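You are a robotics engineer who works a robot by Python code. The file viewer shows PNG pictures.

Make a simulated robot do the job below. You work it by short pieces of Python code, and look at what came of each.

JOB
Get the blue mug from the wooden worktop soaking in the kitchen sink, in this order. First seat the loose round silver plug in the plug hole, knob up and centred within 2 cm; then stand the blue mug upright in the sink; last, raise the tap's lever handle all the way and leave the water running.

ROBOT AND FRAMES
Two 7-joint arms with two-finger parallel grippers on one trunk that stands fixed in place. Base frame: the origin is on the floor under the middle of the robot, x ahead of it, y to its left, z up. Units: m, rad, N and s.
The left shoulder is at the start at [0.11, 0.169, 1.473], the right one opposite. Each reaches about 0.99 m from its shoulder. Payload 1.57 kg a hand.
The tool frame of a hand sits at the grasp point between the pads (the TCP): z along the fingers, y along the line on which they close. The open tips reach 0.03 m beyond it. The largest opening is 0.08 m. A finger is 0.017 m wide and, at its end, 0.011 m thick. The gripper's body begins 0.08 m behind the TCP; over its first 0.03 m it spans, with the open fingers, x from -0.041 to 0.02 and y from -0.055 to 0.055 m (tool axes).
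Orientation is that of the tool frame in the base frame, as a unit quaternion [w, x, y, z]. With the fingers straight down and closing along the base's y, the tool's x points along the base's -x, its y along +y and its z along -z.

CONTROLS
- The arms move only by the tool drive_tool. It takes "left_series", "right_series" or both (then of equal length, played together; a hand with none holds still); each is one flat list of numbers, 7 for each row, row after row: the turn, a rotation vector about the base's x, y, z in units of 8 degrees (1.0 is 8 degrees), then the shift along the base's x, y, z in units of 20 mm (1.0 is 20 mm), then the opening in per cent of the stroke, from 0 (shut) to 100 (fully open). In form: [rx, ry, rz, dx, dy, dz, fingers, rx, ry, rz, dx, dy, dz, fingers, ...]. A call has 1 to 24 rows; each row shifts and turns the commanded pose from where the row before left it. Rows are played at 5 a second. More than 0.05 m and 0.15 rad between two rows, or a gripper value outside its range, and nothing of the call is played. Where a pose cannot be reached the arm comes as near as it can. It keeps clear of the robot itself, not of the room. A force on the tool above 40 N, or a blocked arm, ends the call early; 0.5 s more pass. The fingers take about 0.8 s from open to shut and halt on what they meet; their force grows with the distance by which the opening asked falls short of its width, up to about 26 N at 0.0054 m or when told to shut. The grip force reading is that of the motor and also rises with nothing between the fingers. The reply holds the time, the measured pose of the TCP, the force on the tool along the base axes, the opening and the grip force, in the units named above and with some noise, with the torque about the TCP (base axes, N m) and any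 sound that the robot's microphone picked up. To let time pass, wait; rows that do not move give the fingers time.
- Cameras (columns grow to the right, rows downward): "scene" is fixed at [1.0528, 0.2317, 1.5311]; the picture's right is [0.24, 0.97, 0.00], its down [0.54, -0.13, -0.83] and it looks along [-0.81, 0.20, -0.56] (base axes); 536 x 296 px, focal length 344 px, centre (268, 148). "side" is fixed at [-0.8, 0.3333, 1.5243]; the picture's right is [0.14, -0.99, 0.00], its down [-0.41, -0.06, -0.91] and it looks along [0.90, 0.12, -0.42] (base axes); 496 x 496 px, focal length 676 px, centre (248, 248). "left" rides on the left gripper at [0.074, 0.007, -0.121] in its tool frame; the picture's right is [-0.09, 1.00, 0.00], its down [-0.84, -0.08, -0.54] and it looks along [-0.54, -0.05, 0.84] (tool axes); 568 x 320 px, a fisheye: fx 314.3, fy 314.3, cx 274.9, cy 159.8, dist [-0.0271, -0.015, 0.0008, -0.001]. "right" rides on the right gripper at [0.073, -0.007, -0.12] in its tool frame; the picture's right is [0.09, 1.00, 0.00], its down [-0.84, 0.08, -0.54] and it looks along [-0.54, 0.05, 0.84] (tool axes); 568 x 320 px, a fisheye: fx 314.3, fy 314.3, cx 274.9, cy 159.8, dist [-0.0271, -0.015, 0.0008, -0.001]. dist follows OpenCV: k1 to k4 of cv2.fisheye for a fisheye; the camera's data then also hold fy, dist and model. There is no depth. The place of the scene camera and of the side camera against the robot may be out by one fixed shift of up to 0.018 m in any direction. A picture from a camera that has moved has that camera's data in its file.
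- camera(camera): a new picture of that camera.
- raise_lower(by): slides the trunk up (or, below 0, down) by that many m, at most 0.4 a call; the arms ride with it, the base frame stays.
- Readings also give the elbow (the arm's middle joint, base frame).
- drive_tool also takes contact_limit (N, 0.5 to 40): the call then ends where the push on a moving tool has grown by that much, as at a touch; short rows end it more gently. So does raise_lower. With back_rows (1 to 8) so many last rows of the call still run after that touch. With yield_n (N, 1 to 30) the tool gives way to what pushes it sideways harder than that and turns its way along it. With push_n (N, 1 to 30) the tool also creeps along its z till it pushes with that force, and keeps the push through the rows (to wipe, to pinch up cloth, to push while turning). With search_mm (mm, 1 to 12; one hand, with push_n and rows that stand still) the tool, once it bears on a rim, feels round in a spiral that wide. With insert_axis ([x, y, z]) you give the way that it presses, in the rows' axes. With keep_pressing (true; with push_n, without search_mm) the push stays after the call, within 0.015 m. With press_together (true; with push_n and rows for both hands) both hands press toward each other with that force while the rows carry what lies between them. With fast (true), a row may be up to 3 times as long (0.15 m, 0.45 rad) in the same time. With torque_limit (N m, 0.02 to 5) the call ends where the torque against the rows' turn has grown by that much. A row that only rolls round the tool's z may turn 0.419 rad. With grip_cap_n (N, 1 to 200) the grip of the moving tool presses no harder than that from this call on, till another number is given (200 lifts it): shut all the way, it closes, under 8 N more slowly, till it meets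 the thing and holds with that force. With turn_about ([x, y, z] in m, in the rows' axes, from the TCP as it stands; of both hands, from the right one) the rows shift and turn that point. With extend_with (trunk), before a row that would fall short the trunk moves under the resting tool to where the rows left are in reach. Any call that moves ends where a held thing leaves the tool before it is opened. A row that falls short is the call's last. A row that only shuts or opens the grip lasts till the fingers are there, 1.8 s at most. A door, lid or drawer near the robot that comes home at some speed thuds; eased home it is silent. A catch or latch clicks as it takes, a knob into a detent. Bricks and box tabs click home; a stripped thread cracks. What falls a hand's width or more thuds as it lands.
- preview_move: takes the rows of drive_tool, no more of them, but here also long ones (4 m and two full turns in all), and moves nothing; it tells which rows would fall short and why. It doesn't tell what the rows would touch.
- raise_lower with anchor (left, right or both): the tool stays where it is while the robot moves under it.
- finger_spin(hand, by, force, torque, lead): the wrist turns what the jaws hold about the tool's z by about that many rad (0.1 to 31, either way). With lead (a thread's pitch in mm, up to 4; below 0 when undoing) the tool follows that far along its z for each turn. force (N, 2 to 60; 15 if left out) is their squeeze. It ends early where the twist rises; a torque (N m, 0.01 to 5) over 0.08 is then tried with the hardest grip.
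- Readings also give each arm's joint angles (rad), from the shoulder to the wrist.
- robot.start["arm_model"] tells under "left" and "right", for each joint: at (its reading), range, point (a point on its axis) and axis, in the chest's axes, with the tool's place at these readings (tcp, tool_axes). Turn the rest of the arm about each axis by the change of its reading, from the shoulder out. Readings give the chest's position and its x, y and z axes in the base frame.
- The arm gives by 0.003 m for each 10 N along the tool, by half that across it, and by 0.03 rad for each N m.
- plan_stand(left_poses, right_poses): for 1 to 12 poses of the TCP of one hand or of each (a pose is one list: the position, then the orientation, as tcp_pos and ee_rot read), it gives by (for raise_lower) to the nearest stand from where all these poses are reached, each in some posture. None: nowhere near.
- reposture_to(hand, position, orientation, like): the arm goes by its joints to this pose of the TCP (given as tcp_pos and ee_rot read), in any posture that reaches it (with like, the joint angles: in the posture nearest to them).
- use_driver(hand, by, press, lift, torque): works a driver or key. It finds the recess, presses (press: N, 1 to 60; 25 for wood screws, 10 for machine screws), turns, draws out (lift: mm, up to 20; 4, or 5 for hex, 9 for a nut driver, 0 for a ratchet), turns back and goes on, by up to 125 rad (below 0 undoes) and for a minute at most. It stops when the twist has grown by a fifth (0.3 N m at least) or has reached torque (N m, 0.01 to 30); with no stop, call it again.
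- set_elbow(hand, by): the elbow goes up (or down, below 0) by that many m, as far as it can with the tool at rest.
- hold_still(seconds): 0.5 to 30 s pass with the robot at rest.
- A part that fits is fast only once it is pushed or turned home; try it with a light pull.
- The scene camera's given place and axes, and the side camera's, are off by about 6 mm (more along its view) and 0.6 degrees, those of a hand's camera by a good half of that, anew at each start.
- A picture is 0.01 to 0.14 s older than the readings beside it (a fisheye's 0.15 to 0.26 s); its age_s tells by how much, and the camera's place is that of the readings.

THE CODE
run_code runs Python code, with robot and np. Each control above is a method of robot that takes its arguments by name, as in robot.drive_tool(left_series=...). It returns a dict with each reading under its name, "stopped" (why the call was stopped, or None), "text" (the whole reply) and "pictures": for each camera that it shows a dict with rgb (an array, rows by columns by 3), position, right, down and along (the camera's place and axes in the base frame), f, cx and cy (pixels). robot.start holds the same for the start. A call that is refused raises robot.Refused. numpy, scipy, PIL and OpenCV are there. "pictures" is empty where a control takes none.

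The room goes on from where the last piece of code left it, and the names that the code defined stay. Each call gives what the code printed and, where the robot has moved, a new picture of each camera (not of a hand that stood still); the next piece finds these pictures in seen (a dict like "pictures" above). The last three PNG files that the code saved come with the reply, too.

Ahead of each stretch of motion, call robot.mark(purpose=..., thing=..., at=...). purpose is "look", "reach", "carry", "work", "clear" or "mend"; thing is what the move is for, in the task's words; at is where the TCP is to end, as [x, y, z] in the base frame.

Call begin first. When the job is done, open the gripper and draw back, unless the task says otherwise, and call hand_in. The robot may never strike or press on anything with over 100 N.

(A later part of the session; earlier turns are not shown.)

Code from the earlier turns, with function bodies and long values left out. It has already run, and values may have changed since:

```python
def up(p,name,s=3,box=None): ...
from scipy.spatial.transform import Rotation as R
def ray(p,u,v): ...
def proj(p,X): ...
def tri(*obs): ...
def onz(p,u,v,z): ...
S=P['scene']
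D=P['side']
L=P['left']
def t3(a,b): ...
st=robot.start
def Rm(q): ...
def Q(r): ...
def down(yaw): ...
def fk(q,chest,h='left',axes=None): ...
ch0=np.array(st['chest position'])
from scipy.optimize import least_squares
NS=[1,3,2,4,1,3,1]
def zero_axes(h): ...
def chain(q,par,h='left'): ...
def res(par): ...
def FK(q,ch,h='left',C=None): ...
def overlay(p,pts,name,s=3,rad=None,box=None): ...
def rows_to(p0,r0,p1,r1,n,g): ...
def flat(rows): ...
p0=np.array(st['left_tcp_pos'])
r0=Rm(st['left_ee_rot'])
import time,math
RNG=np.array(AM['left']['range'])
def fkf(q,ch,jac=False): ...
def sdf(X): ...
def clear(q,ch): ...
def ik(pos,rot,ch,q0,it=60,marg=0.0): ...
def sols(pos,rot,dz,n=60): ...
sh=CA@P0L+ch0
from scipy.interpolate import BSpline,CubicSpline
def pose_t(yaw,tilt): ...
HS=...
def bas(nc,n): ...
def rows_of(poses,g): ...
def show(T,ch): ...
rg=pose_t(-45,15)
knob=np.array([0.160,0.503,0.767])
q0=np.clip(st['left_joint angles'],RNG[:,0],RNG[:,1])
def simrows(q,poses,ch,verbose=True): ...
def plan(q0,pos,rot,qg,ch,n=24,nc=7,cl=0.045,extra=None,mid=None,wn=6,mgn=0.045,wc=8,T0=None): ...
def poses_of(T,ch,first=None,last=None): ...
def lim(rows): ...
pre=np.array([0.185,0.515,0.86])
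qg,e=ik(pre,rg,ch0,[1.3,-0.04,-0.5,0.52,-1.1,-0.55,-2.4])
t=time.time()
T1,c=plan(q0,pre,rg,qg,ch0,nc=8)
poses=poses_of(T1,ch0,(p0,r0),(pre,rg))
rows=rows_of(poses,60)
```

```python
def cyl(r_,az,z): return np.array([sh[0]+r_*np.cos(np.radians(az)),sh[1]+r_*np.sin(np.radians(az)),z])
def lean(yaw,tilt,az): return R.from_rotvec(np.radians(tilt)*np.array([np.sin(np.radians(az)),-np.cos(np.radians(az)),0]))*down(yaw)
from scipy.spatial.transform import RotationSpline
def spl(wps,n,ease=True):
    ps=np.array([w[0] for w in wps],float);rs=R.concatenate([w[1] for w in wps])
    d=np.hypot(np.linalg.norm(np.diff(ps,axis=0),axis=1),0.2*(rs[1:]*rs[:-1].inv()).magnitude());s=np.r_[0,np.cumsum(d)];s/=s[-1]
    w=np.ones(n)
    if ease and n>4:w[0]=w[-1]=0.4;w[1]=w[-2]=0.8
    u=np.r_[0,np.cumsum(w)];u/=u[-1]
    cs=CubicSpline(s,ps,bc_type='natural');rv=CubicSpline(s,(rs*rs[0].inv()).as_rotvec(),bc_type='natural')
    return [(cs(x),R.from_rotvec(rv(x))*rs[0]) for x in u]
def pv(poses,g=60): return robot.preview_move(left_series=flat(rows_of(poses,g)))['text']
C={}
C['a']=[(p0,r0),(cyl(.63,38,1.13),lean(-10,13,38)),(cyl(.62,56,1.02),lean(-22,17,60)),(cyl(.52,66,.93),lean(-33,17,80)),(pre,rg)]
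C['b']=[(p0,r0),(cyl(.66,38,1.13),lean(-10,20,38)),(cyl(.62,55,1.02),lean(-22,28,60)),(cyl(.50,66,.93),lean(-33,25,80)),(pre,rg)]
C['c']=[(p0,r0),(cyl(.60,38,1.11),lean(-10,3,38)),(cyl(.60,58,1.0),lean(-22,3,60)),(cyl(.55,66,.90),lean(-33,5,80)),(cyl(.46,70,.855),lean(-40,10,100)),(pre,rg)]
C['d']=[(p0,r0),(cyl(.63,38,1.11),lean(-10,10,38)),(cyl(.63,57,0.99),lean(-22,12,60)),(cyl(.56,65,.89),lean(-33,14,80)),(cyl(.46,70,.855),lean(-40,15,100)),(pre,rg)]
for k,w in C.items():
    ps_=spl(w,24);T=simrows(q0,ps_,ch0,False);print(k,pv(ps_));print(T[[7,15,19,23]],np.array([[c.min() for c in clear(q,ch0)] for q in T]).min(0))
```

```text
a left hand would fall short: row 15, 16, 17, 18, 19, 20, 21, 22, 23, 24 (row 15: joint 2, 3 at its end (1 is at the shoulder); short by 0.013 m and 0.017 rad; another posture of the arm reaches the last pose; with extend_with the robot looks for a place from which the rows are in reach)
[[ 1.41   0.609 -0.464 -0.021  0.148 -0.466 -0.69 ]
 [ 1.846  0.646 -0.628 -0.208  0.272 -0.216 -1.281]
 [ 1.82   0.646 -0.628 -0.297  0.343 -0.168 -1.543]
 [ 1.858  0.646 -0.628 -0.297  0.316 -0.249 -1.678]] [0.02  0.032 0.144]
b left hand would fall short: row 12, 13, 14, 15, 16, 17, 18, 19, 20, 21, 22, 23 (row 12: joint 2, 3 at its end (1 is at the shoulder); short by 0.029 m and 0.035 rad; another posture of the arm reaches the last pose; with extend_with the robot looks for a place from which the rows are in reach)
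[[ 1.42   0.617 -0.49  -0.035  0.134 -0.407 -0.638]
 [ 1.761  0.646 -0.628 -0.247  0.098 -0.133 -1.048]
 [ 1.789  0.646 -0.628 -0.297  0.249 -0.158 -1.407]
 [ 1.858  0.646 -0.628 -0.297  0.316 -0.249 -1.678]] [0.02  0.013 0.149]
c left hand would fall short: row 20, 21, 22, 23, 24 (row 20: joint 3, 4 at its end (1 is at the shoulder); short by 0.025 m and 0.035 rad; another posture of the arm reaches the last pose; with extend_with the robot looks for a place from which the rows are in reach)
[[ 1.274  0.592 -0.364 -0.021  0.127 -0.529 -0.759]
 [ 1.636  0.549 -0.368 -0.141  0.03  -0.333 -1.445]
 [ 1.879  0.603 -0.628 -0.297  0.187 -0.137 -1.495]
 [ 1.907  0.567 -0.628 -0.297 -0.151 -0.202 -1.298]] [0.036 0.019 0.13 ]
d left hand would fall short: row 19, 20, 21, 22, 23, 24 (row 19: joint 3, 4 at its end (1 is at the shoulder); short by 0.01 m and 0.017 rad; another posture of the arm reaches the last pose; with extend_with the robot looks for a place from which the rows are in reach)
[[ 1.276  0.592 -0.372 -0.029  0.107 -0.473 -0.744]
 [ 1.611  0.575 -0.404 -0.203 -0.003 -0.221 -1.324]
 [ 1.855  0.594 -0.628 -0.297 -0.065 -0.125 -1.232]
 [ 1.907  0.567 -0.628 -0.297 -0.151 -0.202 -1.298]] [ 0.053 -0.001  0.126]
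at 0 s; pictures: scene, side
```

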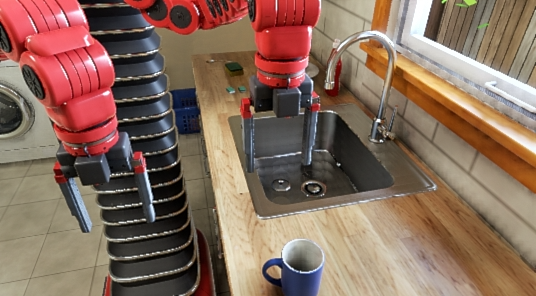

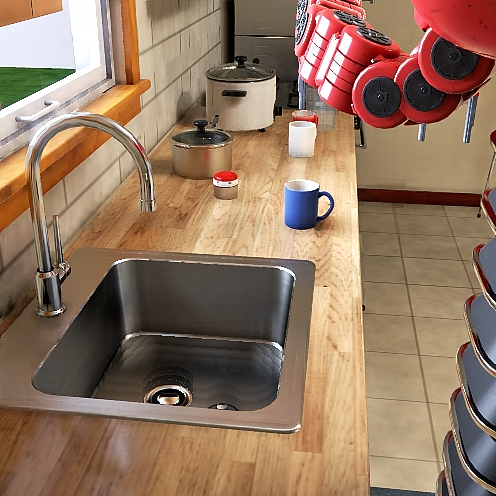

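```python
for pos,rot in [([0.39,0.585,1.0],lean(-35,20,80)),([0.37,0.58,1.0],lean(-35,22,75)),([0.37,0.58,0.99],lean(-35,25,75))]:
    qa,e=ik(pos,rot,ch0,[1.2,0.2,-0.4,0.43,-0.9,-0.63,-1.8],marg=0.03);print(qa,e)
    show(np.linspace(q0,qa,11),ch0)
    ps_=spl([(np.array(pos),rot),([0.29,0.555,0.925],lean(-40,18,100)),(pre,rg)],10);simrows(qa,ps_,ch0)
```

```text
[ 1.073  0.173 -0.394  0.475 -0.977 -0.651 -1.998] 0.00013928633179805677
[ 1.185  0.646 -0.515  0.082  0.361 -0.681 -0.009] [0.624 0.354 1.217] [ 0.02 -0.   -1.  ] [0.275 0.267 0.455]
[ 1.174  0.599 -0.503  0.121  0.227 -0.678 -0.208] [0.646 0.372 1.216] [ 0.13  0.01 -0.99] [0.266 0.265 0.437]
[ 1.163  0.551 -0.491  0.161  0.093 -0.675 -0.407] [0.662 0.395 1.214] [ 0.23  0.03 -0.97] [0.259 0.261 0.414]
[ 1.151  0.504 -0.479  0.2   -0.04  -0.672 -0.606] [0.67  0.424 1.207] [ 0.31  0.05 -0.95] [0.253 0.252 0.386]
[ 1.14   0.457 -0.467  0.239 -0.174 -0.669 -0.804] [0.667 0.458 1.195] [ 0.37  0.09 -0.93] [0.252 0.237 0.353]
[ 1.129  0.41  -0.455  0.278 -0.308 -0.666 -1.003] [0.653 0.493 1.176] [ 0.4   0.14 -0.91] [0.255 0.216 0.318]
[ 1.118  0.362 -0.442  0.318 -0.442 -0.663 -1.202] [0.626 0.527 1.15 ] [ 0.4  0.2 -0.9] [0.261 0.187 0.284]
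[ 1.106  0.315 -0.43   0.357 -0.576 -0.66  -1.401] [0.585 0.557 1.116] [ 0.36  0.25 -0.9 ] [0.255 0.152 0.256]
[ 1.095  0.268 -0.418  0.396 -0.709 -0.657 -1.6  ] [0.531 0.578 1.078] [ 0.29  0.3  -0.91] [0.205 0.114 0.241]
[ 1.084  0.221 -0.406  0.435 -0.843 -0.654 -1.799] [0.466 0.588 1.038] [ 0.19  0.33 -0.93] [0.151 0.074 0.245]
[ 1.073  0.173 -0.394  0.475 -0.977 -0.651 -1.998] [0.39  0.585 1.   ] [ 0.06  0.34 -0.94] [0.095 0.064 0.252]
[ 1.068  0.164 -0.387  0.482 -0.977 -0.65  -2.024] 0.000 [0.38  0.582 0.992] [0.089 0.059 0.254]
[ 1.061  0.145 -0.375  0.495 -0.973 -0.647 -2.074] 0.000 [0.361 0.577 0.977] [0.077 0.053 0.26 ]
[ 1.06   0.122 -0.36   0.509 -0.963 -0.642 -2.13 ] 0.000 [0.337 0.57  0.959] [0.066 0.059 0.267]
[ 1.068  0.1   -0.346  0.52  -0.947 -0.638 -2.182] 0.000 [0.313 0.562 0.941] [0.062 0.077 0.275]
[ 1.083  0.08  -0.332  0.529 -0.928 -0.636 -2.231] 0.000 [0.288 0.554 0.924] [0.063 0.1   0.284]
[ 1.105  0.062 -0.318  0.535 -0.907 -0.636 -2.279] 0.000 [0.264 0.546 0.908] [0.07  0.085 0.293]
[ 1.133  0.045 -0.302  0.539 -0.884 -0.638 -2.325] 0.000 [0.239 0.537 0.892] [0.081 0.071 0.301]
[ 1.167  0.03  -0.285  0.541 -0.86  -0.64  -2.37 ] 0.000 [0.215 0.527 0.877] [0.095 0.058 0.31 ]
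[ 1.199  0.019 -0.271  0.541 -0.839 -0.641 -2.405] 0.000 [0.195 0.519 0.866] [0.096 0.048 0.318]
[ 1.215  0.014 -0.264  0.54  -0.829 -0.641 -2.421] 0.000 [0.185 0.515 0.86 ] [0.098 0.043 0.322]
[ 1.046  0.149 -0.389  0.516 -0.968 -0.649 -2.085] 0.00019647109362637289
[ 1.185  0.646 -0.515  0.082  0.361 -0.681 -0.009] [0.624 0.354 1.217] [ 0.02 -0.   -1.  ] [0.275 0.267 0.455]
[ 1.171  0.596 -0.502  0.125  0.228 -0.678 -0.217] [0.649 0.369 1.219] [ 0.15  0.   -0.99] [0.265 0.268 0.44 ]
[ 1.157  0.546 -0.49   0.169  0.095 -0.674 -0.424] [0.667 0.391 1.219] [ 0.26  0.02 -0.97] [0.259 0.266 0.419]
[ 1.143  0.497 -0.477  0.212 -0.038 -0.671 -0.632] [0.676 0.42  1.215] [ 0.35  0.04 -0.94] [0.254 0.259 0.391]
[ 1.129  0.447 -0.465  0.256 -0.171 -0.668 -0.839] [0.673 0.454 1.204] [ 0.42  0.08 -0.91] [0.254 0.246 0.358]
[ 1.116  0.398 -0.452  0.299 -0.304 -0.665 -1.047] [0.658 0.491 1.186] [ 0.45  0.13 -0.88] [0.258 0.224 0.321]
[ 1.102  0.348 -0.439  0.342 -0.436 -0.662 -1.255] [0.628 0.527 1.158] [ 0.45  0.19 -0.87] [0.267 0.194 0.285]
[ 1.088  0.298 -0.427  0.386 -0.569 -0.659 -1.462] [0.583 0.557 1.123] [ 0.42  0.26 -0.87] [0.247 0.157 0.255]
[ 1.074  0.249 -0.414  0.429 -0.702 -0.656 -1.67 ] [0.524 0.578 1.082] [ 0.34  0.31 -0.89] [0.192 0.116 0.24 ]
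[ 1.06   0.199 -0.401  0.473 -0.835 -0.653 -1.877] [0.452 0.587 1.039] [ 0.23  0.35 -0.91] [0.133 0.074 0.245]
[ 1.046  0.149 -0.389  0.516 -0.968 -0.649 -2.085] [0.37 0.58 1.  ] [ 0.1   0.36 -0.93] [0.075 0.072 0.26 ]
[ 1.047  0.142 -0.383  0.518 -0.966 -0.648 -2.101] 0.000 [0.362 0.578 0.992] [0.071 0.067 0.262]
[ 1.049  0.128 -0.37   0.521 -0.96  -0.646 -2.131] 0.000 [0.346 0.573 0.976] [0.065 0.063 0.266]
[ 1.057  0.11  -0.356  0.524 -0.951 -0.642 -2.166] 0.000 [0.326 0.567 0.956] [0.06  0.068 0.271]
[ 1.069  0.093 -0.342  0.526 -0.939 -0.638 -2.201] 0.000 [0.305 0.56  0.938] [0.06  0.083 0.278]
[ 1.086  0.077 -0.328  0.529 -0.924 -0.636 -2.238] 0.000 [0.284 0.553 0.92 ] [0.064 0.096 0.286]
[ 1.108  0.061 -0.314  0.533 -0.905 -0.636 -2.279] 0.000 [0.261 0.545 0.904] [0.071 0.083 0.294]
[ 1.135  0.045 -0.299  0.536 -0.884 -0.638 -2.323] 0.000 [0.238 0.536 0.89 ] [0.082 0.07  0.302]
[ 1.168  0.031 -0.283  0.539 -0.859 -0.64  -2.367] 0.000 [0.214 0.526 0.876] [0.095 0.057 0.311]
[ 1.198  0.019 -0.27   0.54  -0.838 -0.641 -2.403] 0.000 [0.195 0.519 0.865] [0.096 0.048 0.318]
[ 1.215  0.014 -0.263  0.54  -0.827 -0.641 -2.42 ] 0.000 [0.185 0.515 0.86 ] [0.098 0.043 0.322]
[ 1.033  0.129 -0.398  0.522 -0.963 -0.616 -2.084] 1.0312030152400123e-06
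[ 1.185  0.646 -0.515  0.082  0.361 -0.681 -0.009] [0.624 0.354 1.217] [ 0.02 -0.   -1.  ] [0.275 0.267 0.455]
[ 1.17   0.594 -0.503  0.126  0.229 -0.674 -0.216] [0.651 0.367 1.218] [ 0.15 -0.   -0.99] [0.265 0.267 0.442]
[ 1.155  0.542 -0.492  0.17   0.096 -0.668 -0.424] [0.672 0.387 1.217] [ 0.28  0.   -0.96] [0.259 0.265 0.423]
[ 1.139  0.491 -0.48   0.214 -0.036 -0.661 -0.631] [0.684 0.415 1.213] [ 0.38  0.03 -0.93] [0.255 0.258 0.397]
[ 1.124  0.439 -0.468  0.258 -0.168 -0.655 -0.839] [0.683 0.448 1.203] [ 0.45  0.07 -0.89] [0.256 0.244 0.364]
[ 1.109  0.387 -0.456  0.302 -0.301 -0.648 -1.046] [0.669 0.485 1.183] [ 0.49  0.13 -0.86] [0.262 0.222 0.327]
[ 1.094  0.336 -0.445  0.346 -0.433 -0.642 -1.254] [0.639 0.522 1.154] [ 0.5   0.2  -0.84] [0.272 0.19  0.29 ]
[ 1.079  0.284 -0.433  0.39  -0.565 -0.635 -1.461] [0.593 0.554 1.117] [ 0.46  0.27 -0.85] [0.253 0.151 0.258]
[ 1.064  0.232 -0.421  0.434 -0.698 -0.629 -1.669] [0.532 0.577 1.074] [ 0.38  0.34 -0.86] [0.197 0.108 0.243]
[ 1.048  0.18  -0.409  0.478 -0.83  -0.622 -1.876] [0.457 0.586 1.03 ] [ 0.26  0.39 -0.89] [0.136 0.064 0.249]
[ 1.033  0.129 -0.398  0.522 -0.963 -0.616 -2.084] [0.37 0.58 0.99] [ 0.11  0.41 -0.91] [0.077 0.064 0.265]
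[ 1.036  0.124 -0.39   0.523 -0.96  -0.619 -2.1  ] 0.000 [0.362 0.578 0.983] [0.073 0.061 0.268]
[ 1.043  0.115 -0.376  0.525 -0.955 -0.625 -2.13 ] 0.000 [0.346 0.573 0.969] [0.067 0.06  0.271]
[ 1.055  0.103 -0.359  0.526 -0.947 -0.63  -2.167] 0.000 [0.325 0.567 0.952] [0.062 0.068 0.275]
[ 1.069  0.09  -0.342  0.527 -0.937 -0.634 -2.203] 0.000 [0.304 0.56  0.935] [0.061 0.084 0.28 ]
[ 1.088  0.076 -0.327  0.529 -0.923 -0.637 -2.241] 0.000 [0.282 0.552 0.92 ] [0.064 0.096 0.286]
[ 1.109  0.062 -0.311  0.532 -0.905 -0.64  -2.282] 0.000 [0.26  0.544 0.905] [0.071 0.083 0.293]
[ 1.136  0.047 -0.297  0.536 -0.884 -0.642 -2.325] 0.000 [0.237 0.535 0.89 ] [0.082 0.07  0.301]
[ 1.168  0.032 -0.282  0.539 -0.86  -0.642 -2.369] 0.000 [0.213 0.526 0.876] [0.094 0.058 0.31 ]
[ 1.198  0.02  -0.27   0.54  -0.839 -0.642 -2.404] 0.000 [0.194 0.519 0.865] [0.096 0.048 0.318]
[ 1.215  0.014 -0.263  0.54  -0.828 -0.641 -2.421] 0.000 [0.185 0.515 0.86 ] [0.098 0.043 0.322]
at 0 s; pictures: none, as the robot has not moved
```

```python
posA=[0.39,0.585,1.0];rotA=lean(-35,20,80)
qa,e=ik(posA,rotA,ch0,[1.2,0.2,-0.45,0.43,-1.0,-0.63,-1.9],marg=0.04);print(qa,e)
robot.mark(purpose='reach',thing='plug',at=posA)
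last=robot.reposture_to(hand='left',position=posA,orientation=Q(rotA),like=[float(x) for x in qa]);print(last['text'])
def cur(): return np.array(last['left_tcp_pos']),Rm(last['left_ee_rot'])
def curq(): return np.clip(last['left_joint angles'],RNG[:,0],RNG[:,1]),np.array(last['chest position'])
ps_=spl([cur(),([0.29,0.555,0.925],lean(-40,18,100)),(pre,rg)],10);simrows(curq()[0],ps_,curq()[1]);print(pv(ps_))
```

```text
[ 1.116  0.171 -0.445  0.466 -1.052 -0.633 -2.016] 2.0674227038662263e-05
t: 4.9
left_tcp_pos: [0.39, 0.5843, 0.9995]
left_ee_rot: [-0.023, 0.296, 0.94, 0.17]
left_force: [0.1, -0.2, 0.6]
left_torque: [0.02, -0.01, -0.02]
left_finger_gap: 0.08
left_gripper_force: 0.1
left_joint angles: [1.11, 0.168, -0.445, 0.471, -1.054, -0.634, -2.025]
left_elbow: [0.3458, 0.3225, 1.1594]
right_tcp_pos: [0.6327, 0.1035, 1.1583]
right_ee_rot: [-0.002, 0.002, 1.0, 0.0]
right_force: [-0.5, -0.6, -0.3]
right_torque: [0.02, 0.01, 0.04]
right_finger_gap: 0.0804
right_gripper_force: 0.1
right_joint angles: [0.063, 0.574, -0.36, 0.079, 0.108, -0.665, 0.698]
right_elbow: [0.478, -0.0204, 1.3842]
trunk travel left (down, up): [-0.787, 0.103]
chest position: [0.0047, 0.002, 1.3911]
chest axes: [[1.0, 0.0, -0.0028], [0.0, 1.0, -0.0012], [0.0028, 0.0012, 1.0]]
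[ 1.104  0.162 -0.438  0.475 -1.057 -0.634 -2.048] 0.000 [0.38  0.582 0.992] [0.089 0.058 0.255]
[ 1.095  0.143 -0.427  0.489 -1.056 -0.63  -2.102] 0.000 [0.361 0.576 0.977] [0.077 0.053 0.26 ]
[ 1.092  0.121 -0.413  0.504 -1.048 -0.624 -2.164] 0.000 [0.337 0.57  0.959] [0.066 0.059 0.267]
[ 1.098  0.099 -0.399  0.515 -1.034 -0.619 -2.221] 0.000 [0.313 0.562 0.941] [0.062 0.077 0.276]
[ 1.112  0.079 -0.386  0.525 -1.016 -0.616 -2.274] 0.000 [0.288 0.554 0.924] [0.063 0.099 0.284]
[ 1.132  0.061 -0.371  0.531 -0.995 -0.616 -2.325] 0.000 [0.264 0.546 0.908] [0.07  0.085 0.293]
[ 1.16   0.045 -0.355  0.536 -0.973 -0.618 -2.373] 0.000 [0.239 0.537 0.892] [0.081 0.071 0.301]
[ 1.193  0.03  -0.338  0.538 -0.949 -0.621 -2.42 ] 0.000 [0.215 0.527 0.877] [0.095 0.058 0.31 ]
[ 1.224  0.019 -0.323  0.538 -0.928 -0.622 -2.455] 0.000 [0.195 0.519 0.866] [0.096 0.048 0.318]
[ 1.241  0.014 -0.315  0.537 -0.918 -0.622 -2.473] 0.000 [0.185 0.515 0.86 ] [0.098 0.043 0.322]
every row is in reach
at 5 s; pictures: scene, left, side
```

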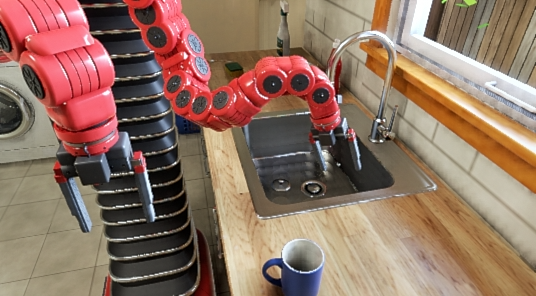

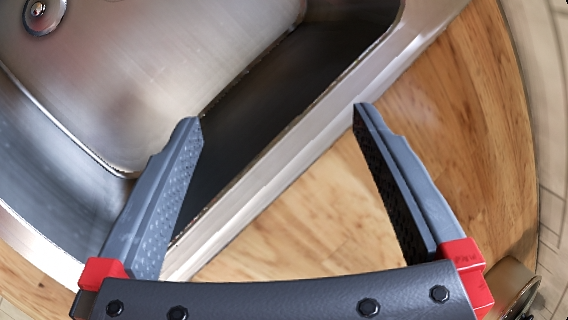

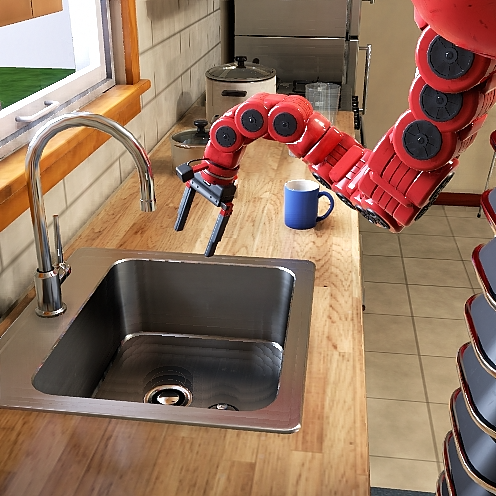

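```python
V1=dict(seen);st1=last
up(V1['left'],'a.png',10,(0,0,100,60))
p,r=cur();tips=[p+r.apply([0,s*0.0455,0.03]) for s in (-1,1)]+[p+r.apply([0.074,0.007,-0.121])]
overlay(V1['side'],tips,'b.png',8,None,(160,130,270,270));overlay(V1['scene'],tips,'c.png',10,None,(260,100,410,210))
print(tri((V1['left'],40,9),(S,250+243/8,20+1293/8),(D,665/3,1217/3)))
```

```text
(array([0.161, 0.505, 0.766]), [0.0014, 0.0076, 0.0073])
at 5 s; pictures: a.png, b.png, c.png
```

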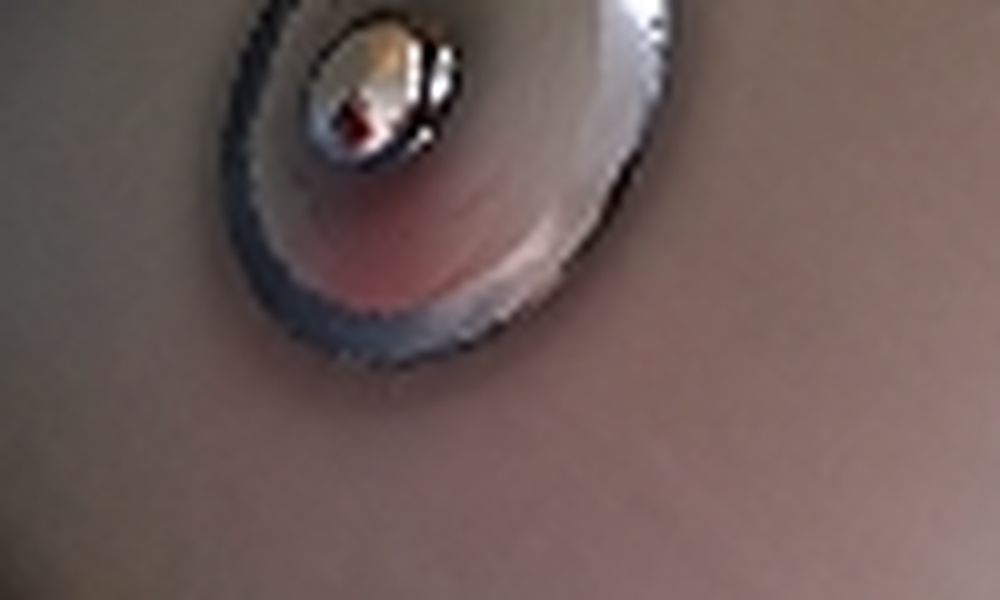

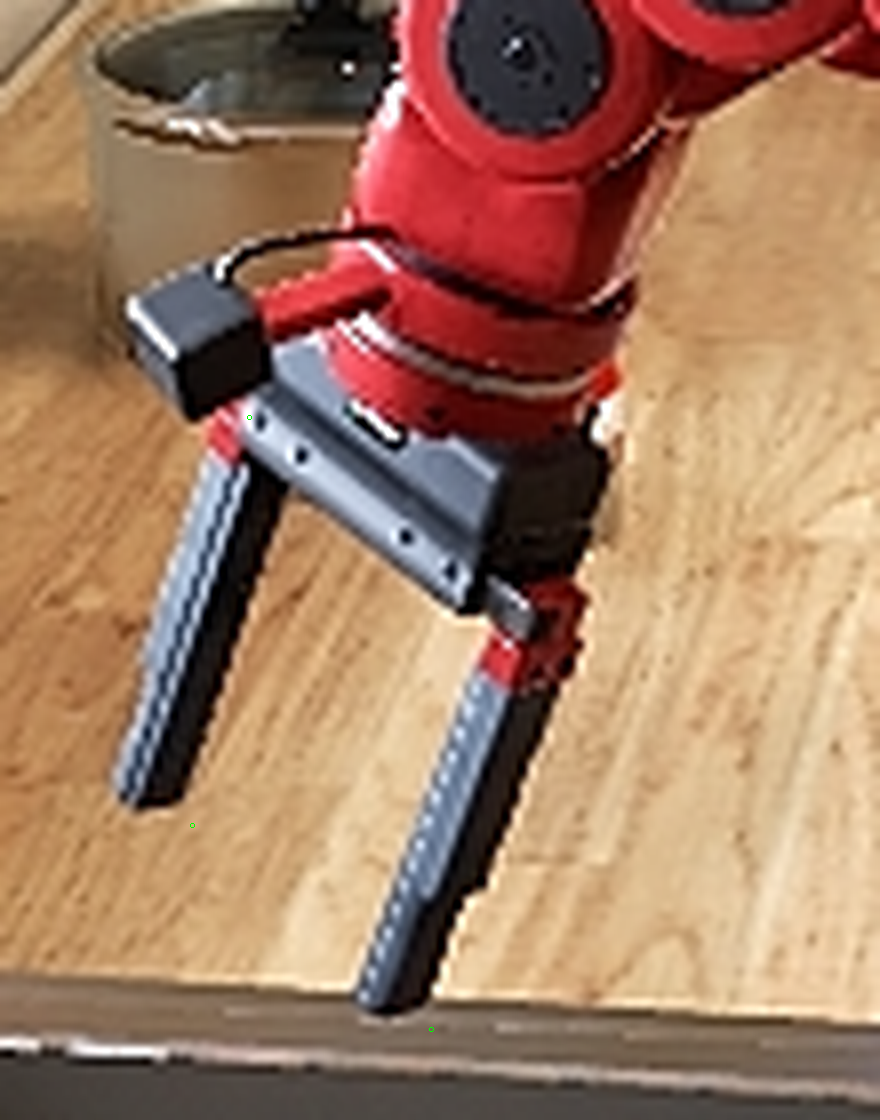

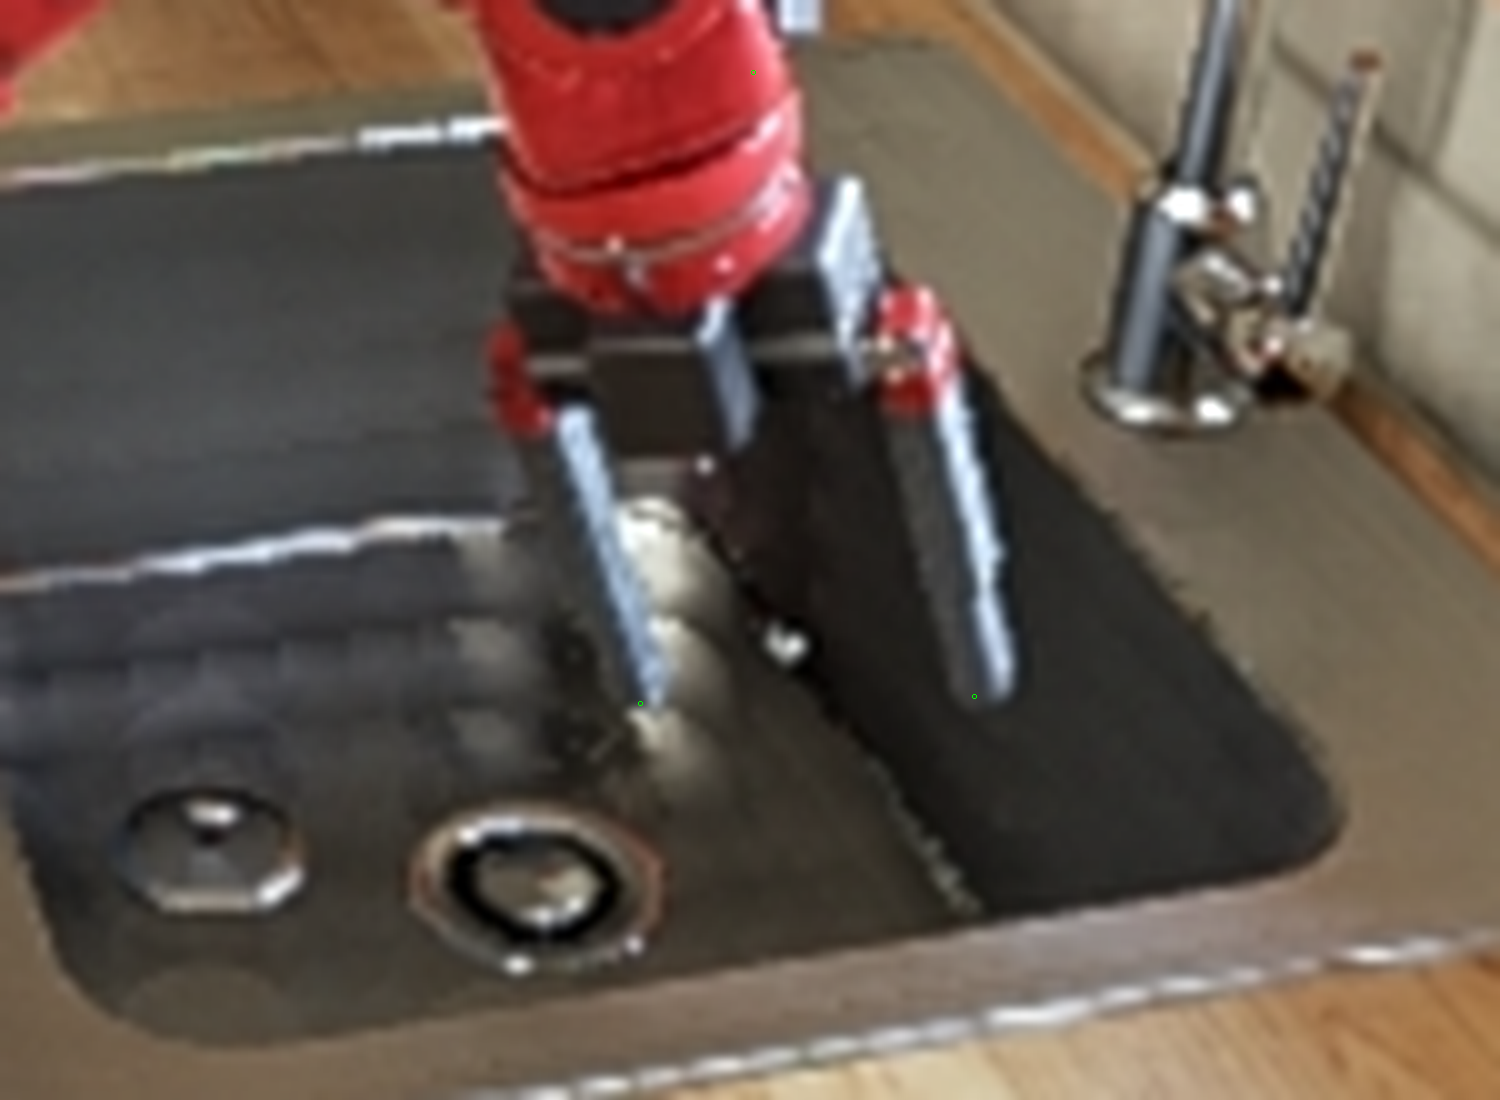

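```python
def go(poses,g,**kw):
    global last
    rows=rows_of(poses,g);a,b=lim(rows);assert a<0.15 and b<0.05,(a,b)
    last=robot.drive_tool(left_series=flat(rows),**kw);rep();return last
def rep():
    print({k:v for k,v in last.items() if (k.startswith('left') or k not in('text','pictures','chest axes')) and not k.startswith('right')})
    q,ch=curq();print('clear',np.array([c.min() for c in clear(q,ch)]))
pre=np.array([0.183,0.508,0.85])
ps_=spl([cur(),([0.29,0.555,0.925],lean(-40,18,100)),(pre,rg)],11)
assert pv(ps_,55)=='every row is in reach'
robot.mark(purpose='reach',thing='plug',at=list(map(float,pre)))
go(ps_,np.linspace(100,55,11));
```

```text
{'stopped': None, 't': 7.7, 'left_tcp_pos': [0.1832, 0.509, 0.8513], 'left_ee_rot': [-0.121, 0.381, 0.915, 0.051], 'left_force': [-0.1, 0.8, -1.3], 'left_torque': [-0.01, -0.03, 0.01], 'left_finger_gap': 0.044, 'left_gripper_force': 0.0, 'left_joint angles': [1.321, 0.0, -0.417, 0.524, -1.058, -0.565, -2.548], 'left_elbow': [0.2642, 0.2709, 1.0718], "left joints allow a turn about the tool's z of": [0.698, -5.585], 'trunk travel left (down, up)': [-0.787, 0.103], 'chest position': [0.0042, 0.0018, 1.391]}
clear [0.108 0.031 0.333]
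at 8 s; pictures: scene, left, side
```

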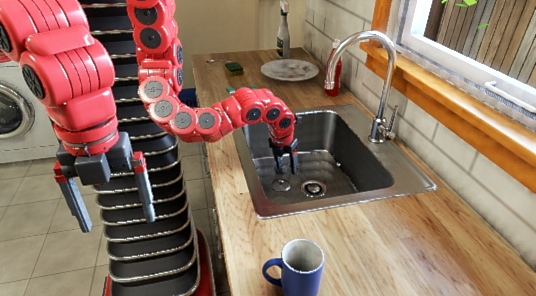

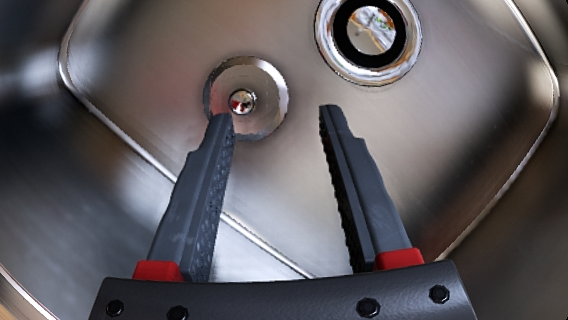

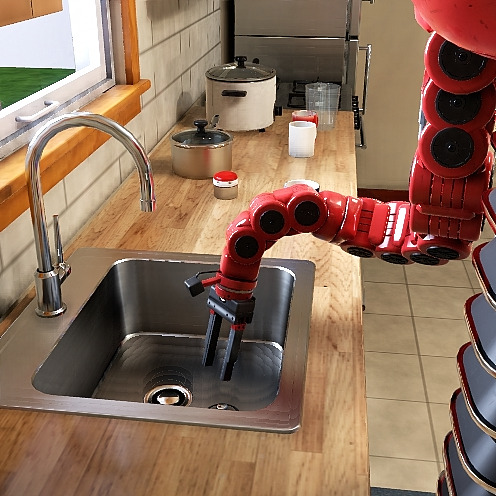

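```python
V2=dict(seen);st2=last
p,r=cur();g=0.044
tips=[p+r.apply([x,s*(g/2+y),0.03]) for s in (-1,1) for x in (-0.0085,0.0085) for y in (0,0.011)]
overlay(V2['left'],tips,'a.png',6,None,(180,0,440,170))
overlay(V2['side'],tips,'b.png',10,None,(130,330,260,420));overlay(V2['scene'],tips,'c.png',14,None,(260,150,340,210))
```

```text
at 8 s; pictures: a.png, b.png, c.png
```

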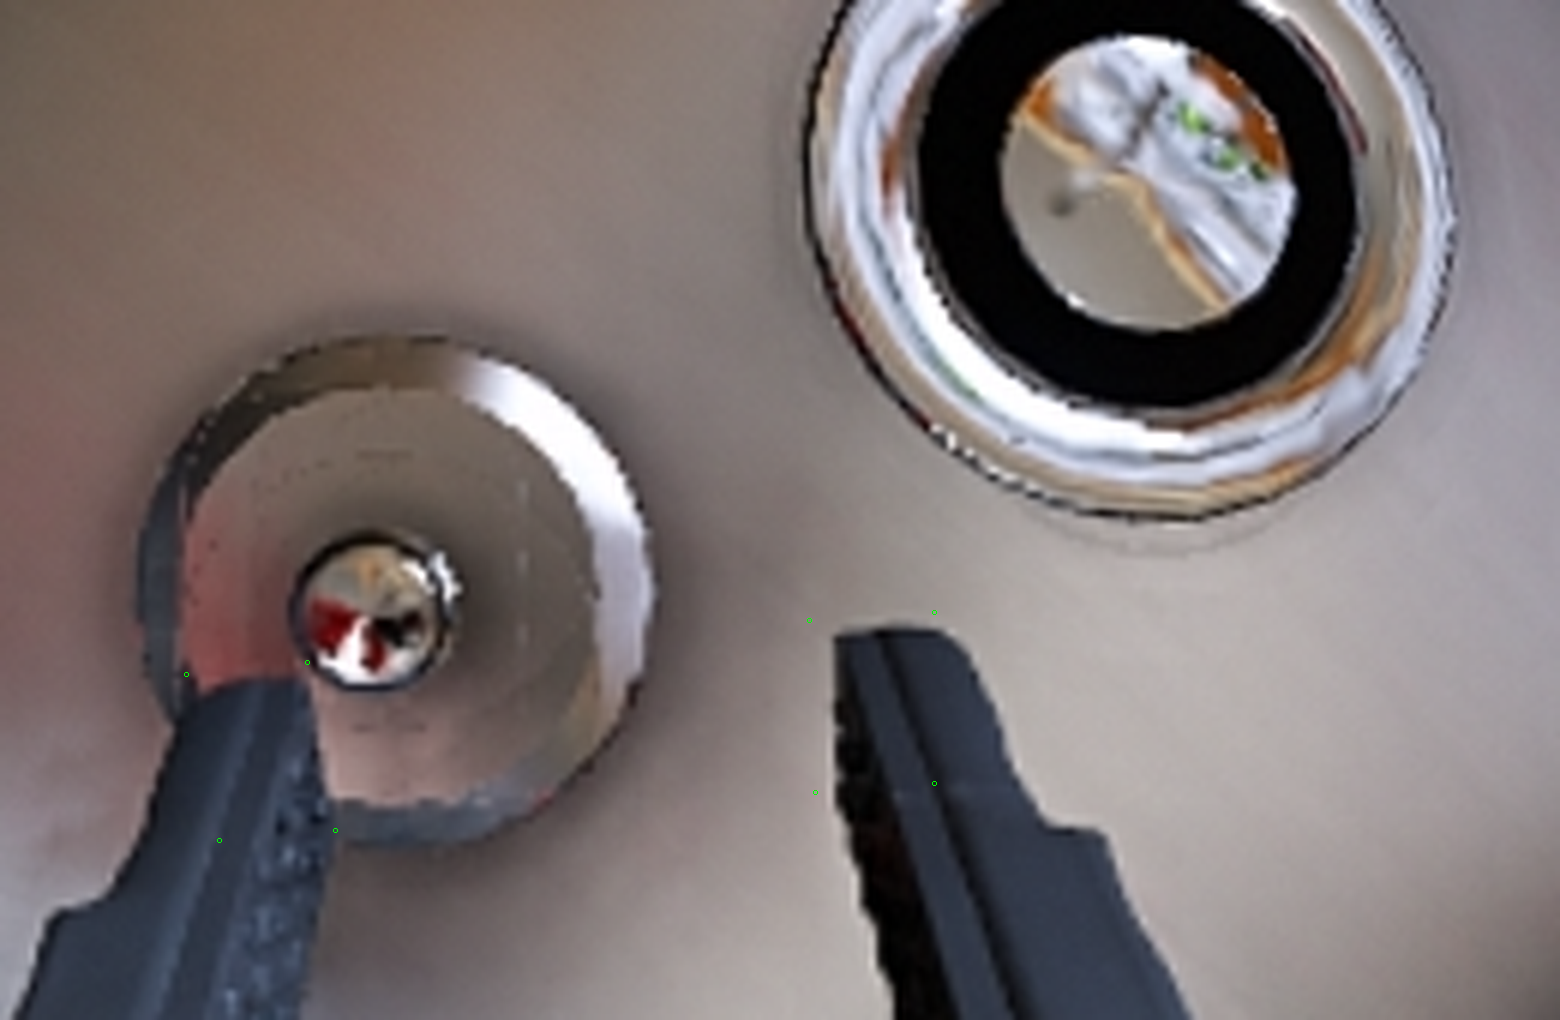

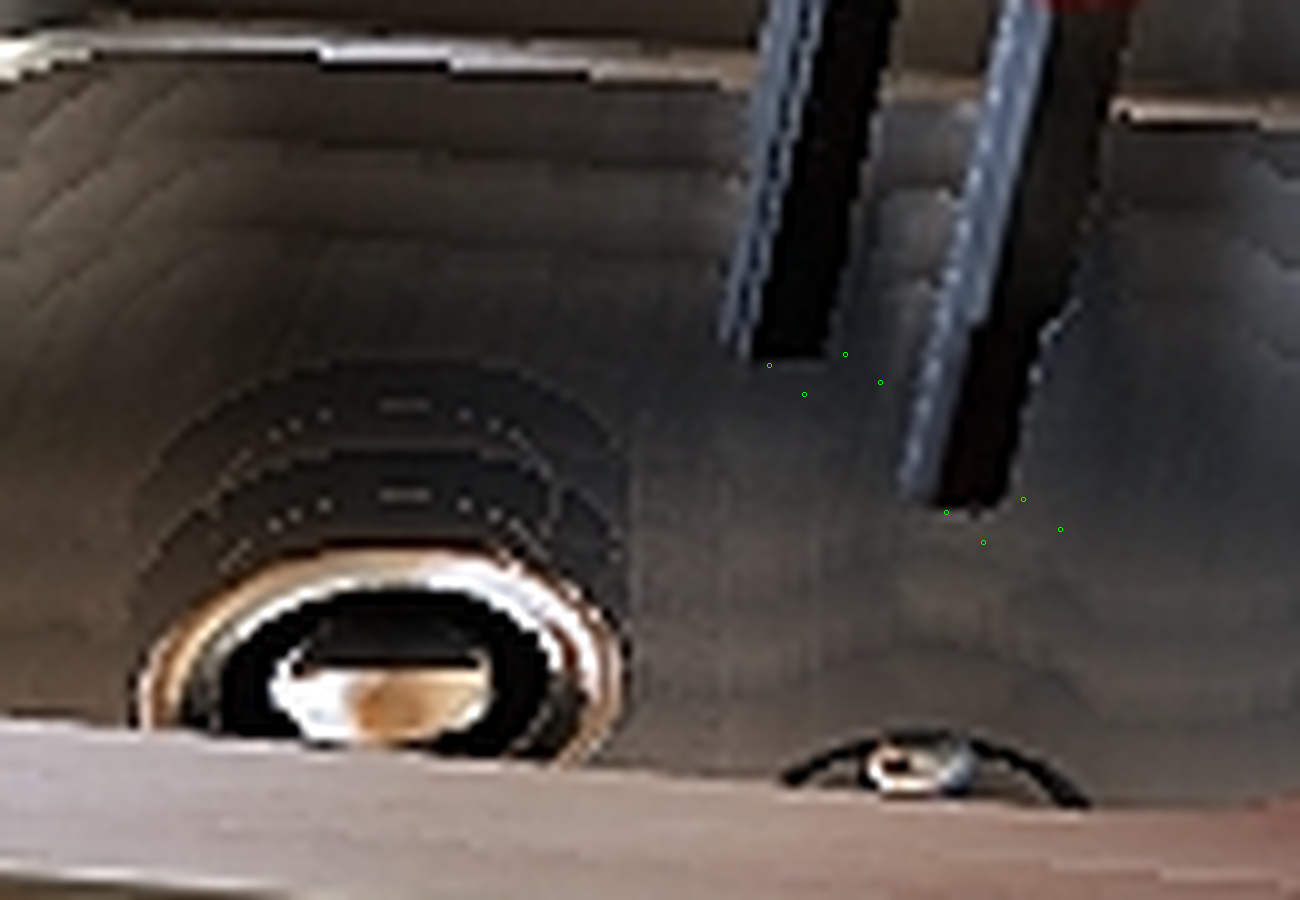

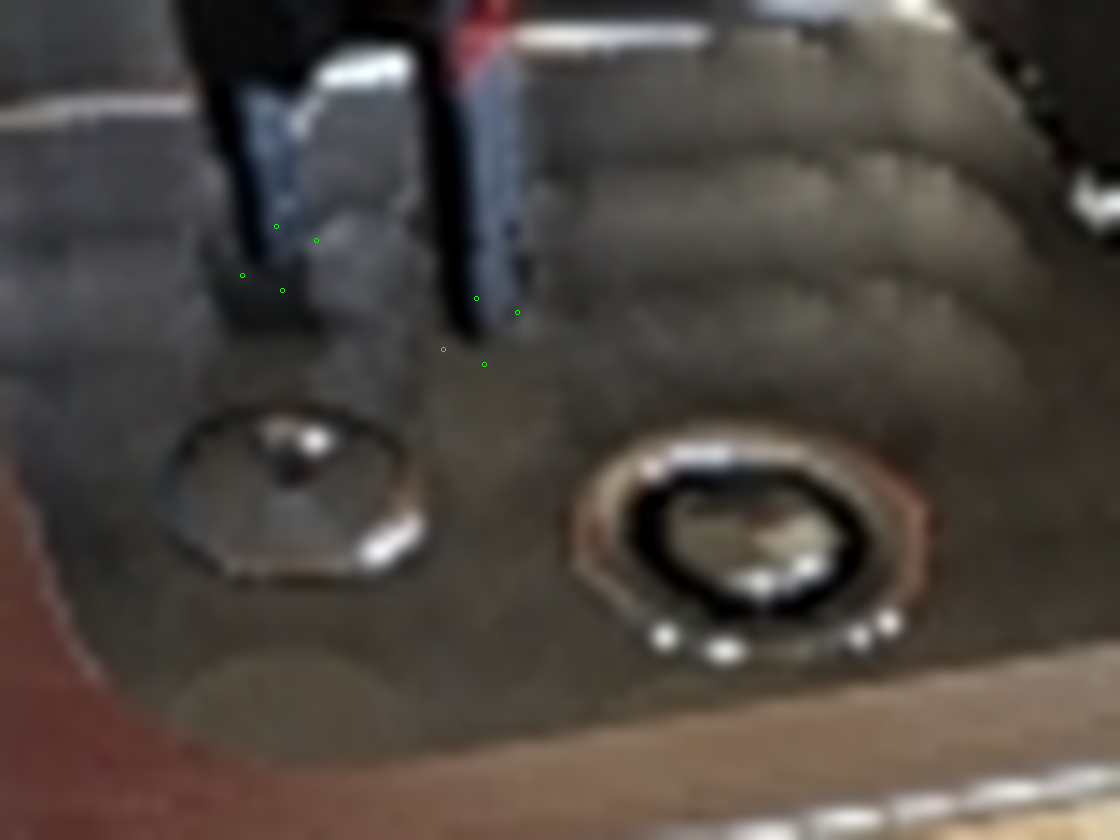

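```python
def corr(p,x):
    A=np.array([p['right'],p['down'],p['along']]).T
    A2=A@R.from_rotvec(x[3:]).as_matrix();o=dict(p);o.update(position=p['position']+A@x[:3],right=A2[:,0],down=A2[:,1],along=A2[:,2]);return o
def tp(s,h,loc): return np.array(s[h+'_tcp_pos'])+Rm(s[h+'_ee_rot']).apply(loc)
def px(u,v,s,b=(0,0)): return np.array([u/s+b[0],v/s+b[1]])
KN=[('scene',S,tp(st,'left',[0,-.0465,.029]),px(749,513,3),1),('scene',S,tp(st,'left',[0,.0465,.029]),px(920,490,3),1),
('scene',S,tp(st,'right',[0,-.0465,.029]),px(262,690,3),2),('scene',S,tp(st,'right',[0,.0465,.029]),px(454,662,3),2),
('side',D,tp(st,'right',[0,-.0465,.029]),px(1398,427,3),1),('side',D,tp(st,'right',[0,.0465,.029]),px(1263,422,3),1),
('side',D,tp(st1,'left',[0,.0465,.029]),px(150,798,8,(160,130)),.7),('side',D,tp(st1,'left',[0,-.0465,.029]),px(393,1003,8,(160,130)),.7),
('scene',S,tp(st1,'left',[0,.0465,.029]),px(985,690,10,(260,100)),.7),('scene',S,tp(st1,'left',[0,-.0465,.029]),px(642,695,10,(260,100)),1),
('side',D,tp(st2,'left',[0,.0285,.029]),px(778,348,10,(130,330)),.7),('side',D,tp(st2,'left',[0,-.0285,.029]),px(955,498,10,(130,330)),.7),
('scene',S,tp(st2,'left',[0,.0285,.029]),px(490,322,14,(260,150)),.7),('scene',S,tp(st2,'left',[0,-.0285,.029]),px(285,250,14,(260,150)),.7),
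('left',V2['left'],tp(st2,'left',[0.008,-.023,.0295]),px(305,680,6,(180,0)),1.5),('left',V2['left'],tp(st2,'left',[0.008,.023,.0295]),px(835,635,6,(180,0)),1.5)]
FT={'knob':[('left',V2['left'],px(368,615,6,(180,0))),('left',V1['left'],(37,9.3)),('side',D,px(920,765,10,(130,330))),('scene',S,px(295,435,14,(260,150)))],
'drain':[('left',V2['left'],px(1150,183,6,(180,0))),('side',D,px(383,678,10,(130,330))),('scene',S,px(750,537,14,(260,150)))],
'mug':[('left',L,(316,77)),('side',D,(302,185.3)),('scene',S,(303,255.3))],
'lever':[('side',D,px(389,181,7,(0,190))),('scene',S,px(1366,62,10,(260,100)))],
'tapbase':[('side',D,px(357,835,7,(0,190))),('scene',S,px(1170,387,10,(260,100)))],
'knot':[('side',D,px(976,858,3)),('scene',S,px(724,580,3))],
'spout':[('side',D,px(444,626,3)),('scene',S,px(632,540,8,(250,20)))]}
def BA():
    names=list(FT);ci={'scene':0,'side':6,'left':12}
    def f(x):
        o=[x[:18]/np.array([.009,.009,.012,.01,.01,.01]*2+[.003]*3+[.006]*3)]
        for c,p,X,uv,sg in KN:o.append((proj(corr(p,x[ci[c]:ci[c]+6]),X)[0]-uv)/sg)
        for i,n in enumerate(names):
            for c,p,uv in FT[n]:o.append((proj(corr(p,x[ci[c]:ci[c]+6]),x[18+3*i:21+3*i])[0]-uv)/(1.0 if c=='left' else .5))
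        return np.concatenate(o)
    x0=np.r_[np.zeros(18),np.concatenate([tri(*[(p,*uv) for c,p,uv in FT[n]])[0] for n in names])]
    s=least_squares(f,x0,x_scale=0.01);cov=np.linalg.inv(s.jac.T@s.jac);sd=np.sqrt(np.diag(cov))
    print('rms',np.sqrt((s.fun**2).mean()),np.abs(s.fun).max());print(s.x[:18].reshape(3,6).round(4).tolist())
    for i,n in enumerate(names):print(n,s.x[18+3*i:21+3*i].round(4).tolist(),sd[18+3*i:21+3*i].round(4).tolist())
    return {c:s.x[k:k+6] for c,k in ci.items()},{n:s.x[18+3*i:21+3*i] for i,n in enumerate(names)}
CX,PT=BA()
def circ(p,uvs,z):
    pts=np.array([onz(p,*uv,z) for uv in uvs]);A=np.c_[2*pts[:,:2],np.ones(len(pts))];s=np.linalg.lstsq(A,(pts[:,:2]**2).sum(1),rcond=None)[0]
    return np.round([s[0],s[1],np.sqrt(s[2]+s[0]**2+s[1]**2)],4).tolist()
L2=corr(V2['left'],CX['left']);L1=corr(V1['left'],CX['left']);Sc=corr(S,CX['scene']);Dc=corr(D,CX['side'])
for z in (0.735,0.74,0.745,0.75,0.755):
    print(z,'flat top',circ(L2,[px(*a,6,(180,0)) for a in [(180,590),(390,386),(598,600),(400,803),(540,450),(245,445),(540,748)]],z),circ(L1,[px(*a,10) for a in [(252,170),(290,280),(370,315),(480,270),(570,160),(600,30),(285,30)]],z),'outer',circ(L2,[px(*a,6,(180,0)) for a in [(138,590),(400,337),(655,590),(410,845),(580,410),(215,410),(580,772)]],z),circ(Sc,[px(*a,14,(260,150)) for a in [(160,495),(295,405),(428,505),(300,582)]],z),'drain',circ(L2,[px(*a,6,(180,0)) for a in [(805,160),(925,425),(1160,520),(1400,415),(1457,220),(1378,0),(845,0)]],z))
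print('knob',circ(L2,[px(*a,6,(180,0)) for a in [(290,615),(370,535),(450,612),(368,692)]],PT['knob'][2]))
```

```text
rms 0.39876748539948587 1.1872131951328617
[[0.0012, 0.0047, 0.0105, 0.0029, -0.0012, -0.0044], [0.001, -0.0023, 0.0038, -0.0059, 0.0068, -0.001], [-0.0005, -0.0007, -0.0011, -0.0022, -0.0012, -0.001]]
knob [0.1562, 0.5008, 0.7653] [0.0009, 0.0007, 0.0013]
drain [0.1956, 0.6081, 0.7433] [0.001, 0.0009, 0.0015]
mug [0.6571, 0.3974, 1.006] [0.0012, 0.0009, 0.0013]
lever [0.2614, 0.8132, 1.0688] [0.0021, 0.0014, 0.0014]
tapbase [0.1964, 0.8145, 0.9159] [0.0019, 0.0014, 0.0015]
knot [0.3562, 0.332, 0.9131] [0.0018, 0.001, 0.0012]
spout [0.196, 0.6244, 1.1186] [0.0023, 0.0012, 0.0013]
0.735 flat top [0.1559, 0.4983, 0.0287] [0.1503, 0.4976, 0.028] outer [0.1562, 0.4992, 0.0352] [0.1433, 0.5048, 0.0344] drain [0.1968, 0.6101, 0.0473]
0.74 flat top [0.156, 0.4992, 0.0282] [0.1525, 0.4987, 0.0276] outer [0.1562, 0.5001, 0.0346] [0.1491, 0.5031, 0.0342] drain [0.1961, 0.6088, 0.0464]
0.745 flat top [0.1561, 0.5, 0.0276] [0.1548, 0.4999, 0.0273] outer [0.1563, 0.5009, 0.0339] [0.1548, 0.5013, 0.034] drain [0.1954, 0.6074, 0.0454]
0.75 flat top [0.1562, 0.5009, 0.027] [0.157, 0.5011, 0.0269] outer [0.1564, 0.5017, 0.0332] [0.1605, 0.4996, 0.0338] drain [0.1946, 0.6061, 0.0445]
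0.755 flat top [0.1562, 0.5018, 0.0265] [0.1593, 0.5023, 0.0265] outer [0.1565, 0.5026, 0.0325] [0.1663, 0.4979, 0.0336] drain [0.1939, 0.6047, 0.0436]
knob [0.1559, 0.5007, 0.0096]
at 8 s; pictures: none, as the robot has not moved
```

```python
print('rim', [onz(Dc,u/3,v/3,0.915) for u,v in [(390,778),(830,800),(888,835),(862,1000),(835,1190),(760,1233),(150,1185),(97,1140),(335,800)]])
head=np.array([0.1562,0.5008,0.762]);gp=head-0.021*rg.apply([0,0,1])
ps_=spl([(pre,rg),(gp+[0.005,0.002,0.03],rg),(gp,rg)],6)
simrows(curq()[0],ps_,curq()[1]);assert pv(ps_,55)=='every row is in reach'
robot.mark(purpose='reach',thing='plug',at=list(map(float,gp)))
go(ps_,[55,52,50,48,48,48]);print(gp)
if last['stopped'] is None and np.linalg.norm(last['left_force'])<4 and np.linalg.norm(cur()[0]-gp)<0.003:
    last=robot.drive_tool(left_series=[0,0,0,0,0,0,0]);rep()
```

```text
rim [array([0.414, 0.734, 0.915]), array([0.422, 0.432, 0.915]), array([0.377, 0.39 , 0.915]), array([0.175, 0.391, 0.915]), array([0.002, 0.391, 0.915]), array([-0.035,  0.423,  0.915]), array([-0.039,  0.72 ,  0.915]), array([-0.007,  0.76 ,  0.915]), array([0.377, 0.761, 0.915])]
[ 1.33  -0.003 -0.417  0.522 -1.054 -0.562 -2.546] 0.000 [0.18  0.506 0.844] [0.111 0.028 0.336]
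[ 1.363 -0.013 -0.416  0.516 -1.03  -0.548 -2.551] 0.000 [0.173 0.503 0.833] [0.118 0.021 0.339]
[ 1.409 -0.023 -0.412  0.507 -1.001 -0.531 -2.553] 0.000 [0.167 0.5   0.818] [0.127 0.016 0.342]
[ 1.458 -0.031 -0.406  0.493 -0.973 -0.512 -2.546] 0.000 [0.163 0.498 0.802] [0.137 0.014 0.344]
[ 1.499 -0.035 -0.399  0.479 -0.952 -0.497 -2.534] 0.000 [0.161 0.497 0.789] [0.146 0.013 0.345]
[ 1.519 -0.037 -0.395  0.471 -0.941 -0.489 -2.528] 0.000 [0.16  0.497 0.782] [0.15  0.006 0.345]
{'stopped': None, 't': 9.3, 'left_tcp_pos': [0.1595, 0.4978, 0.784], 'left_ee_rot': [-0.123, 0.38, 0.915, 0.05], 'left_force': [1.1, -0.2, 0.4], 'left_torque': [0.03, 0.0, 0.02], 'left_finger_gap': 0.0401, 'left_gripper_force': 0.0, 'left_joint angles': [1.522, -0.038, -0.389, 0.471, -0.929, -0.487, -2.531], 'left_elbow': [0.2423, 0.2608, 1.0439], "left joints allow a turn about the tool's z of": [1.745, -5.585], 'trunk travel left (down, up)': [-0.787, 0.103], 'chest position': [0.0029, 0.0013, 1.3911]}
clear [0.152 0.005 0.346]
[0.16  0.497 0.782]
{'stopped': None, 't': 10.2, 'left_tcp_pos': [0.1599, 0.4977, 0.7835], 'left_ee_rot': [-0.118, 0.379, 0.916, 0.05], 'left_force': [0.5, 0.0, -0.4], 'left_mean force': [0.07, 0.0, -0.07], 'left_torque': [-0.01, 0.0, -0.02], 'left_finger_gap': 0.0194, 'left_gripper_force': 25.9, 'left_joint angles': [1.529, -0.038, -0.389, 0.471, -0.92, -0.489, -2.538], 'left_elbow': [0.2421, 0.2607, 1.0405], "left joints allow a turn about the tool's z of": [1.745, -5.585], 'trunk travel left (down, up)': [-0.787, 0.103], 'chest position': [0.0029, 0.0013, 1.3911]}
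clear [0.151 0.004 0.345]
at 10 s; pictures: scene, left, side
```

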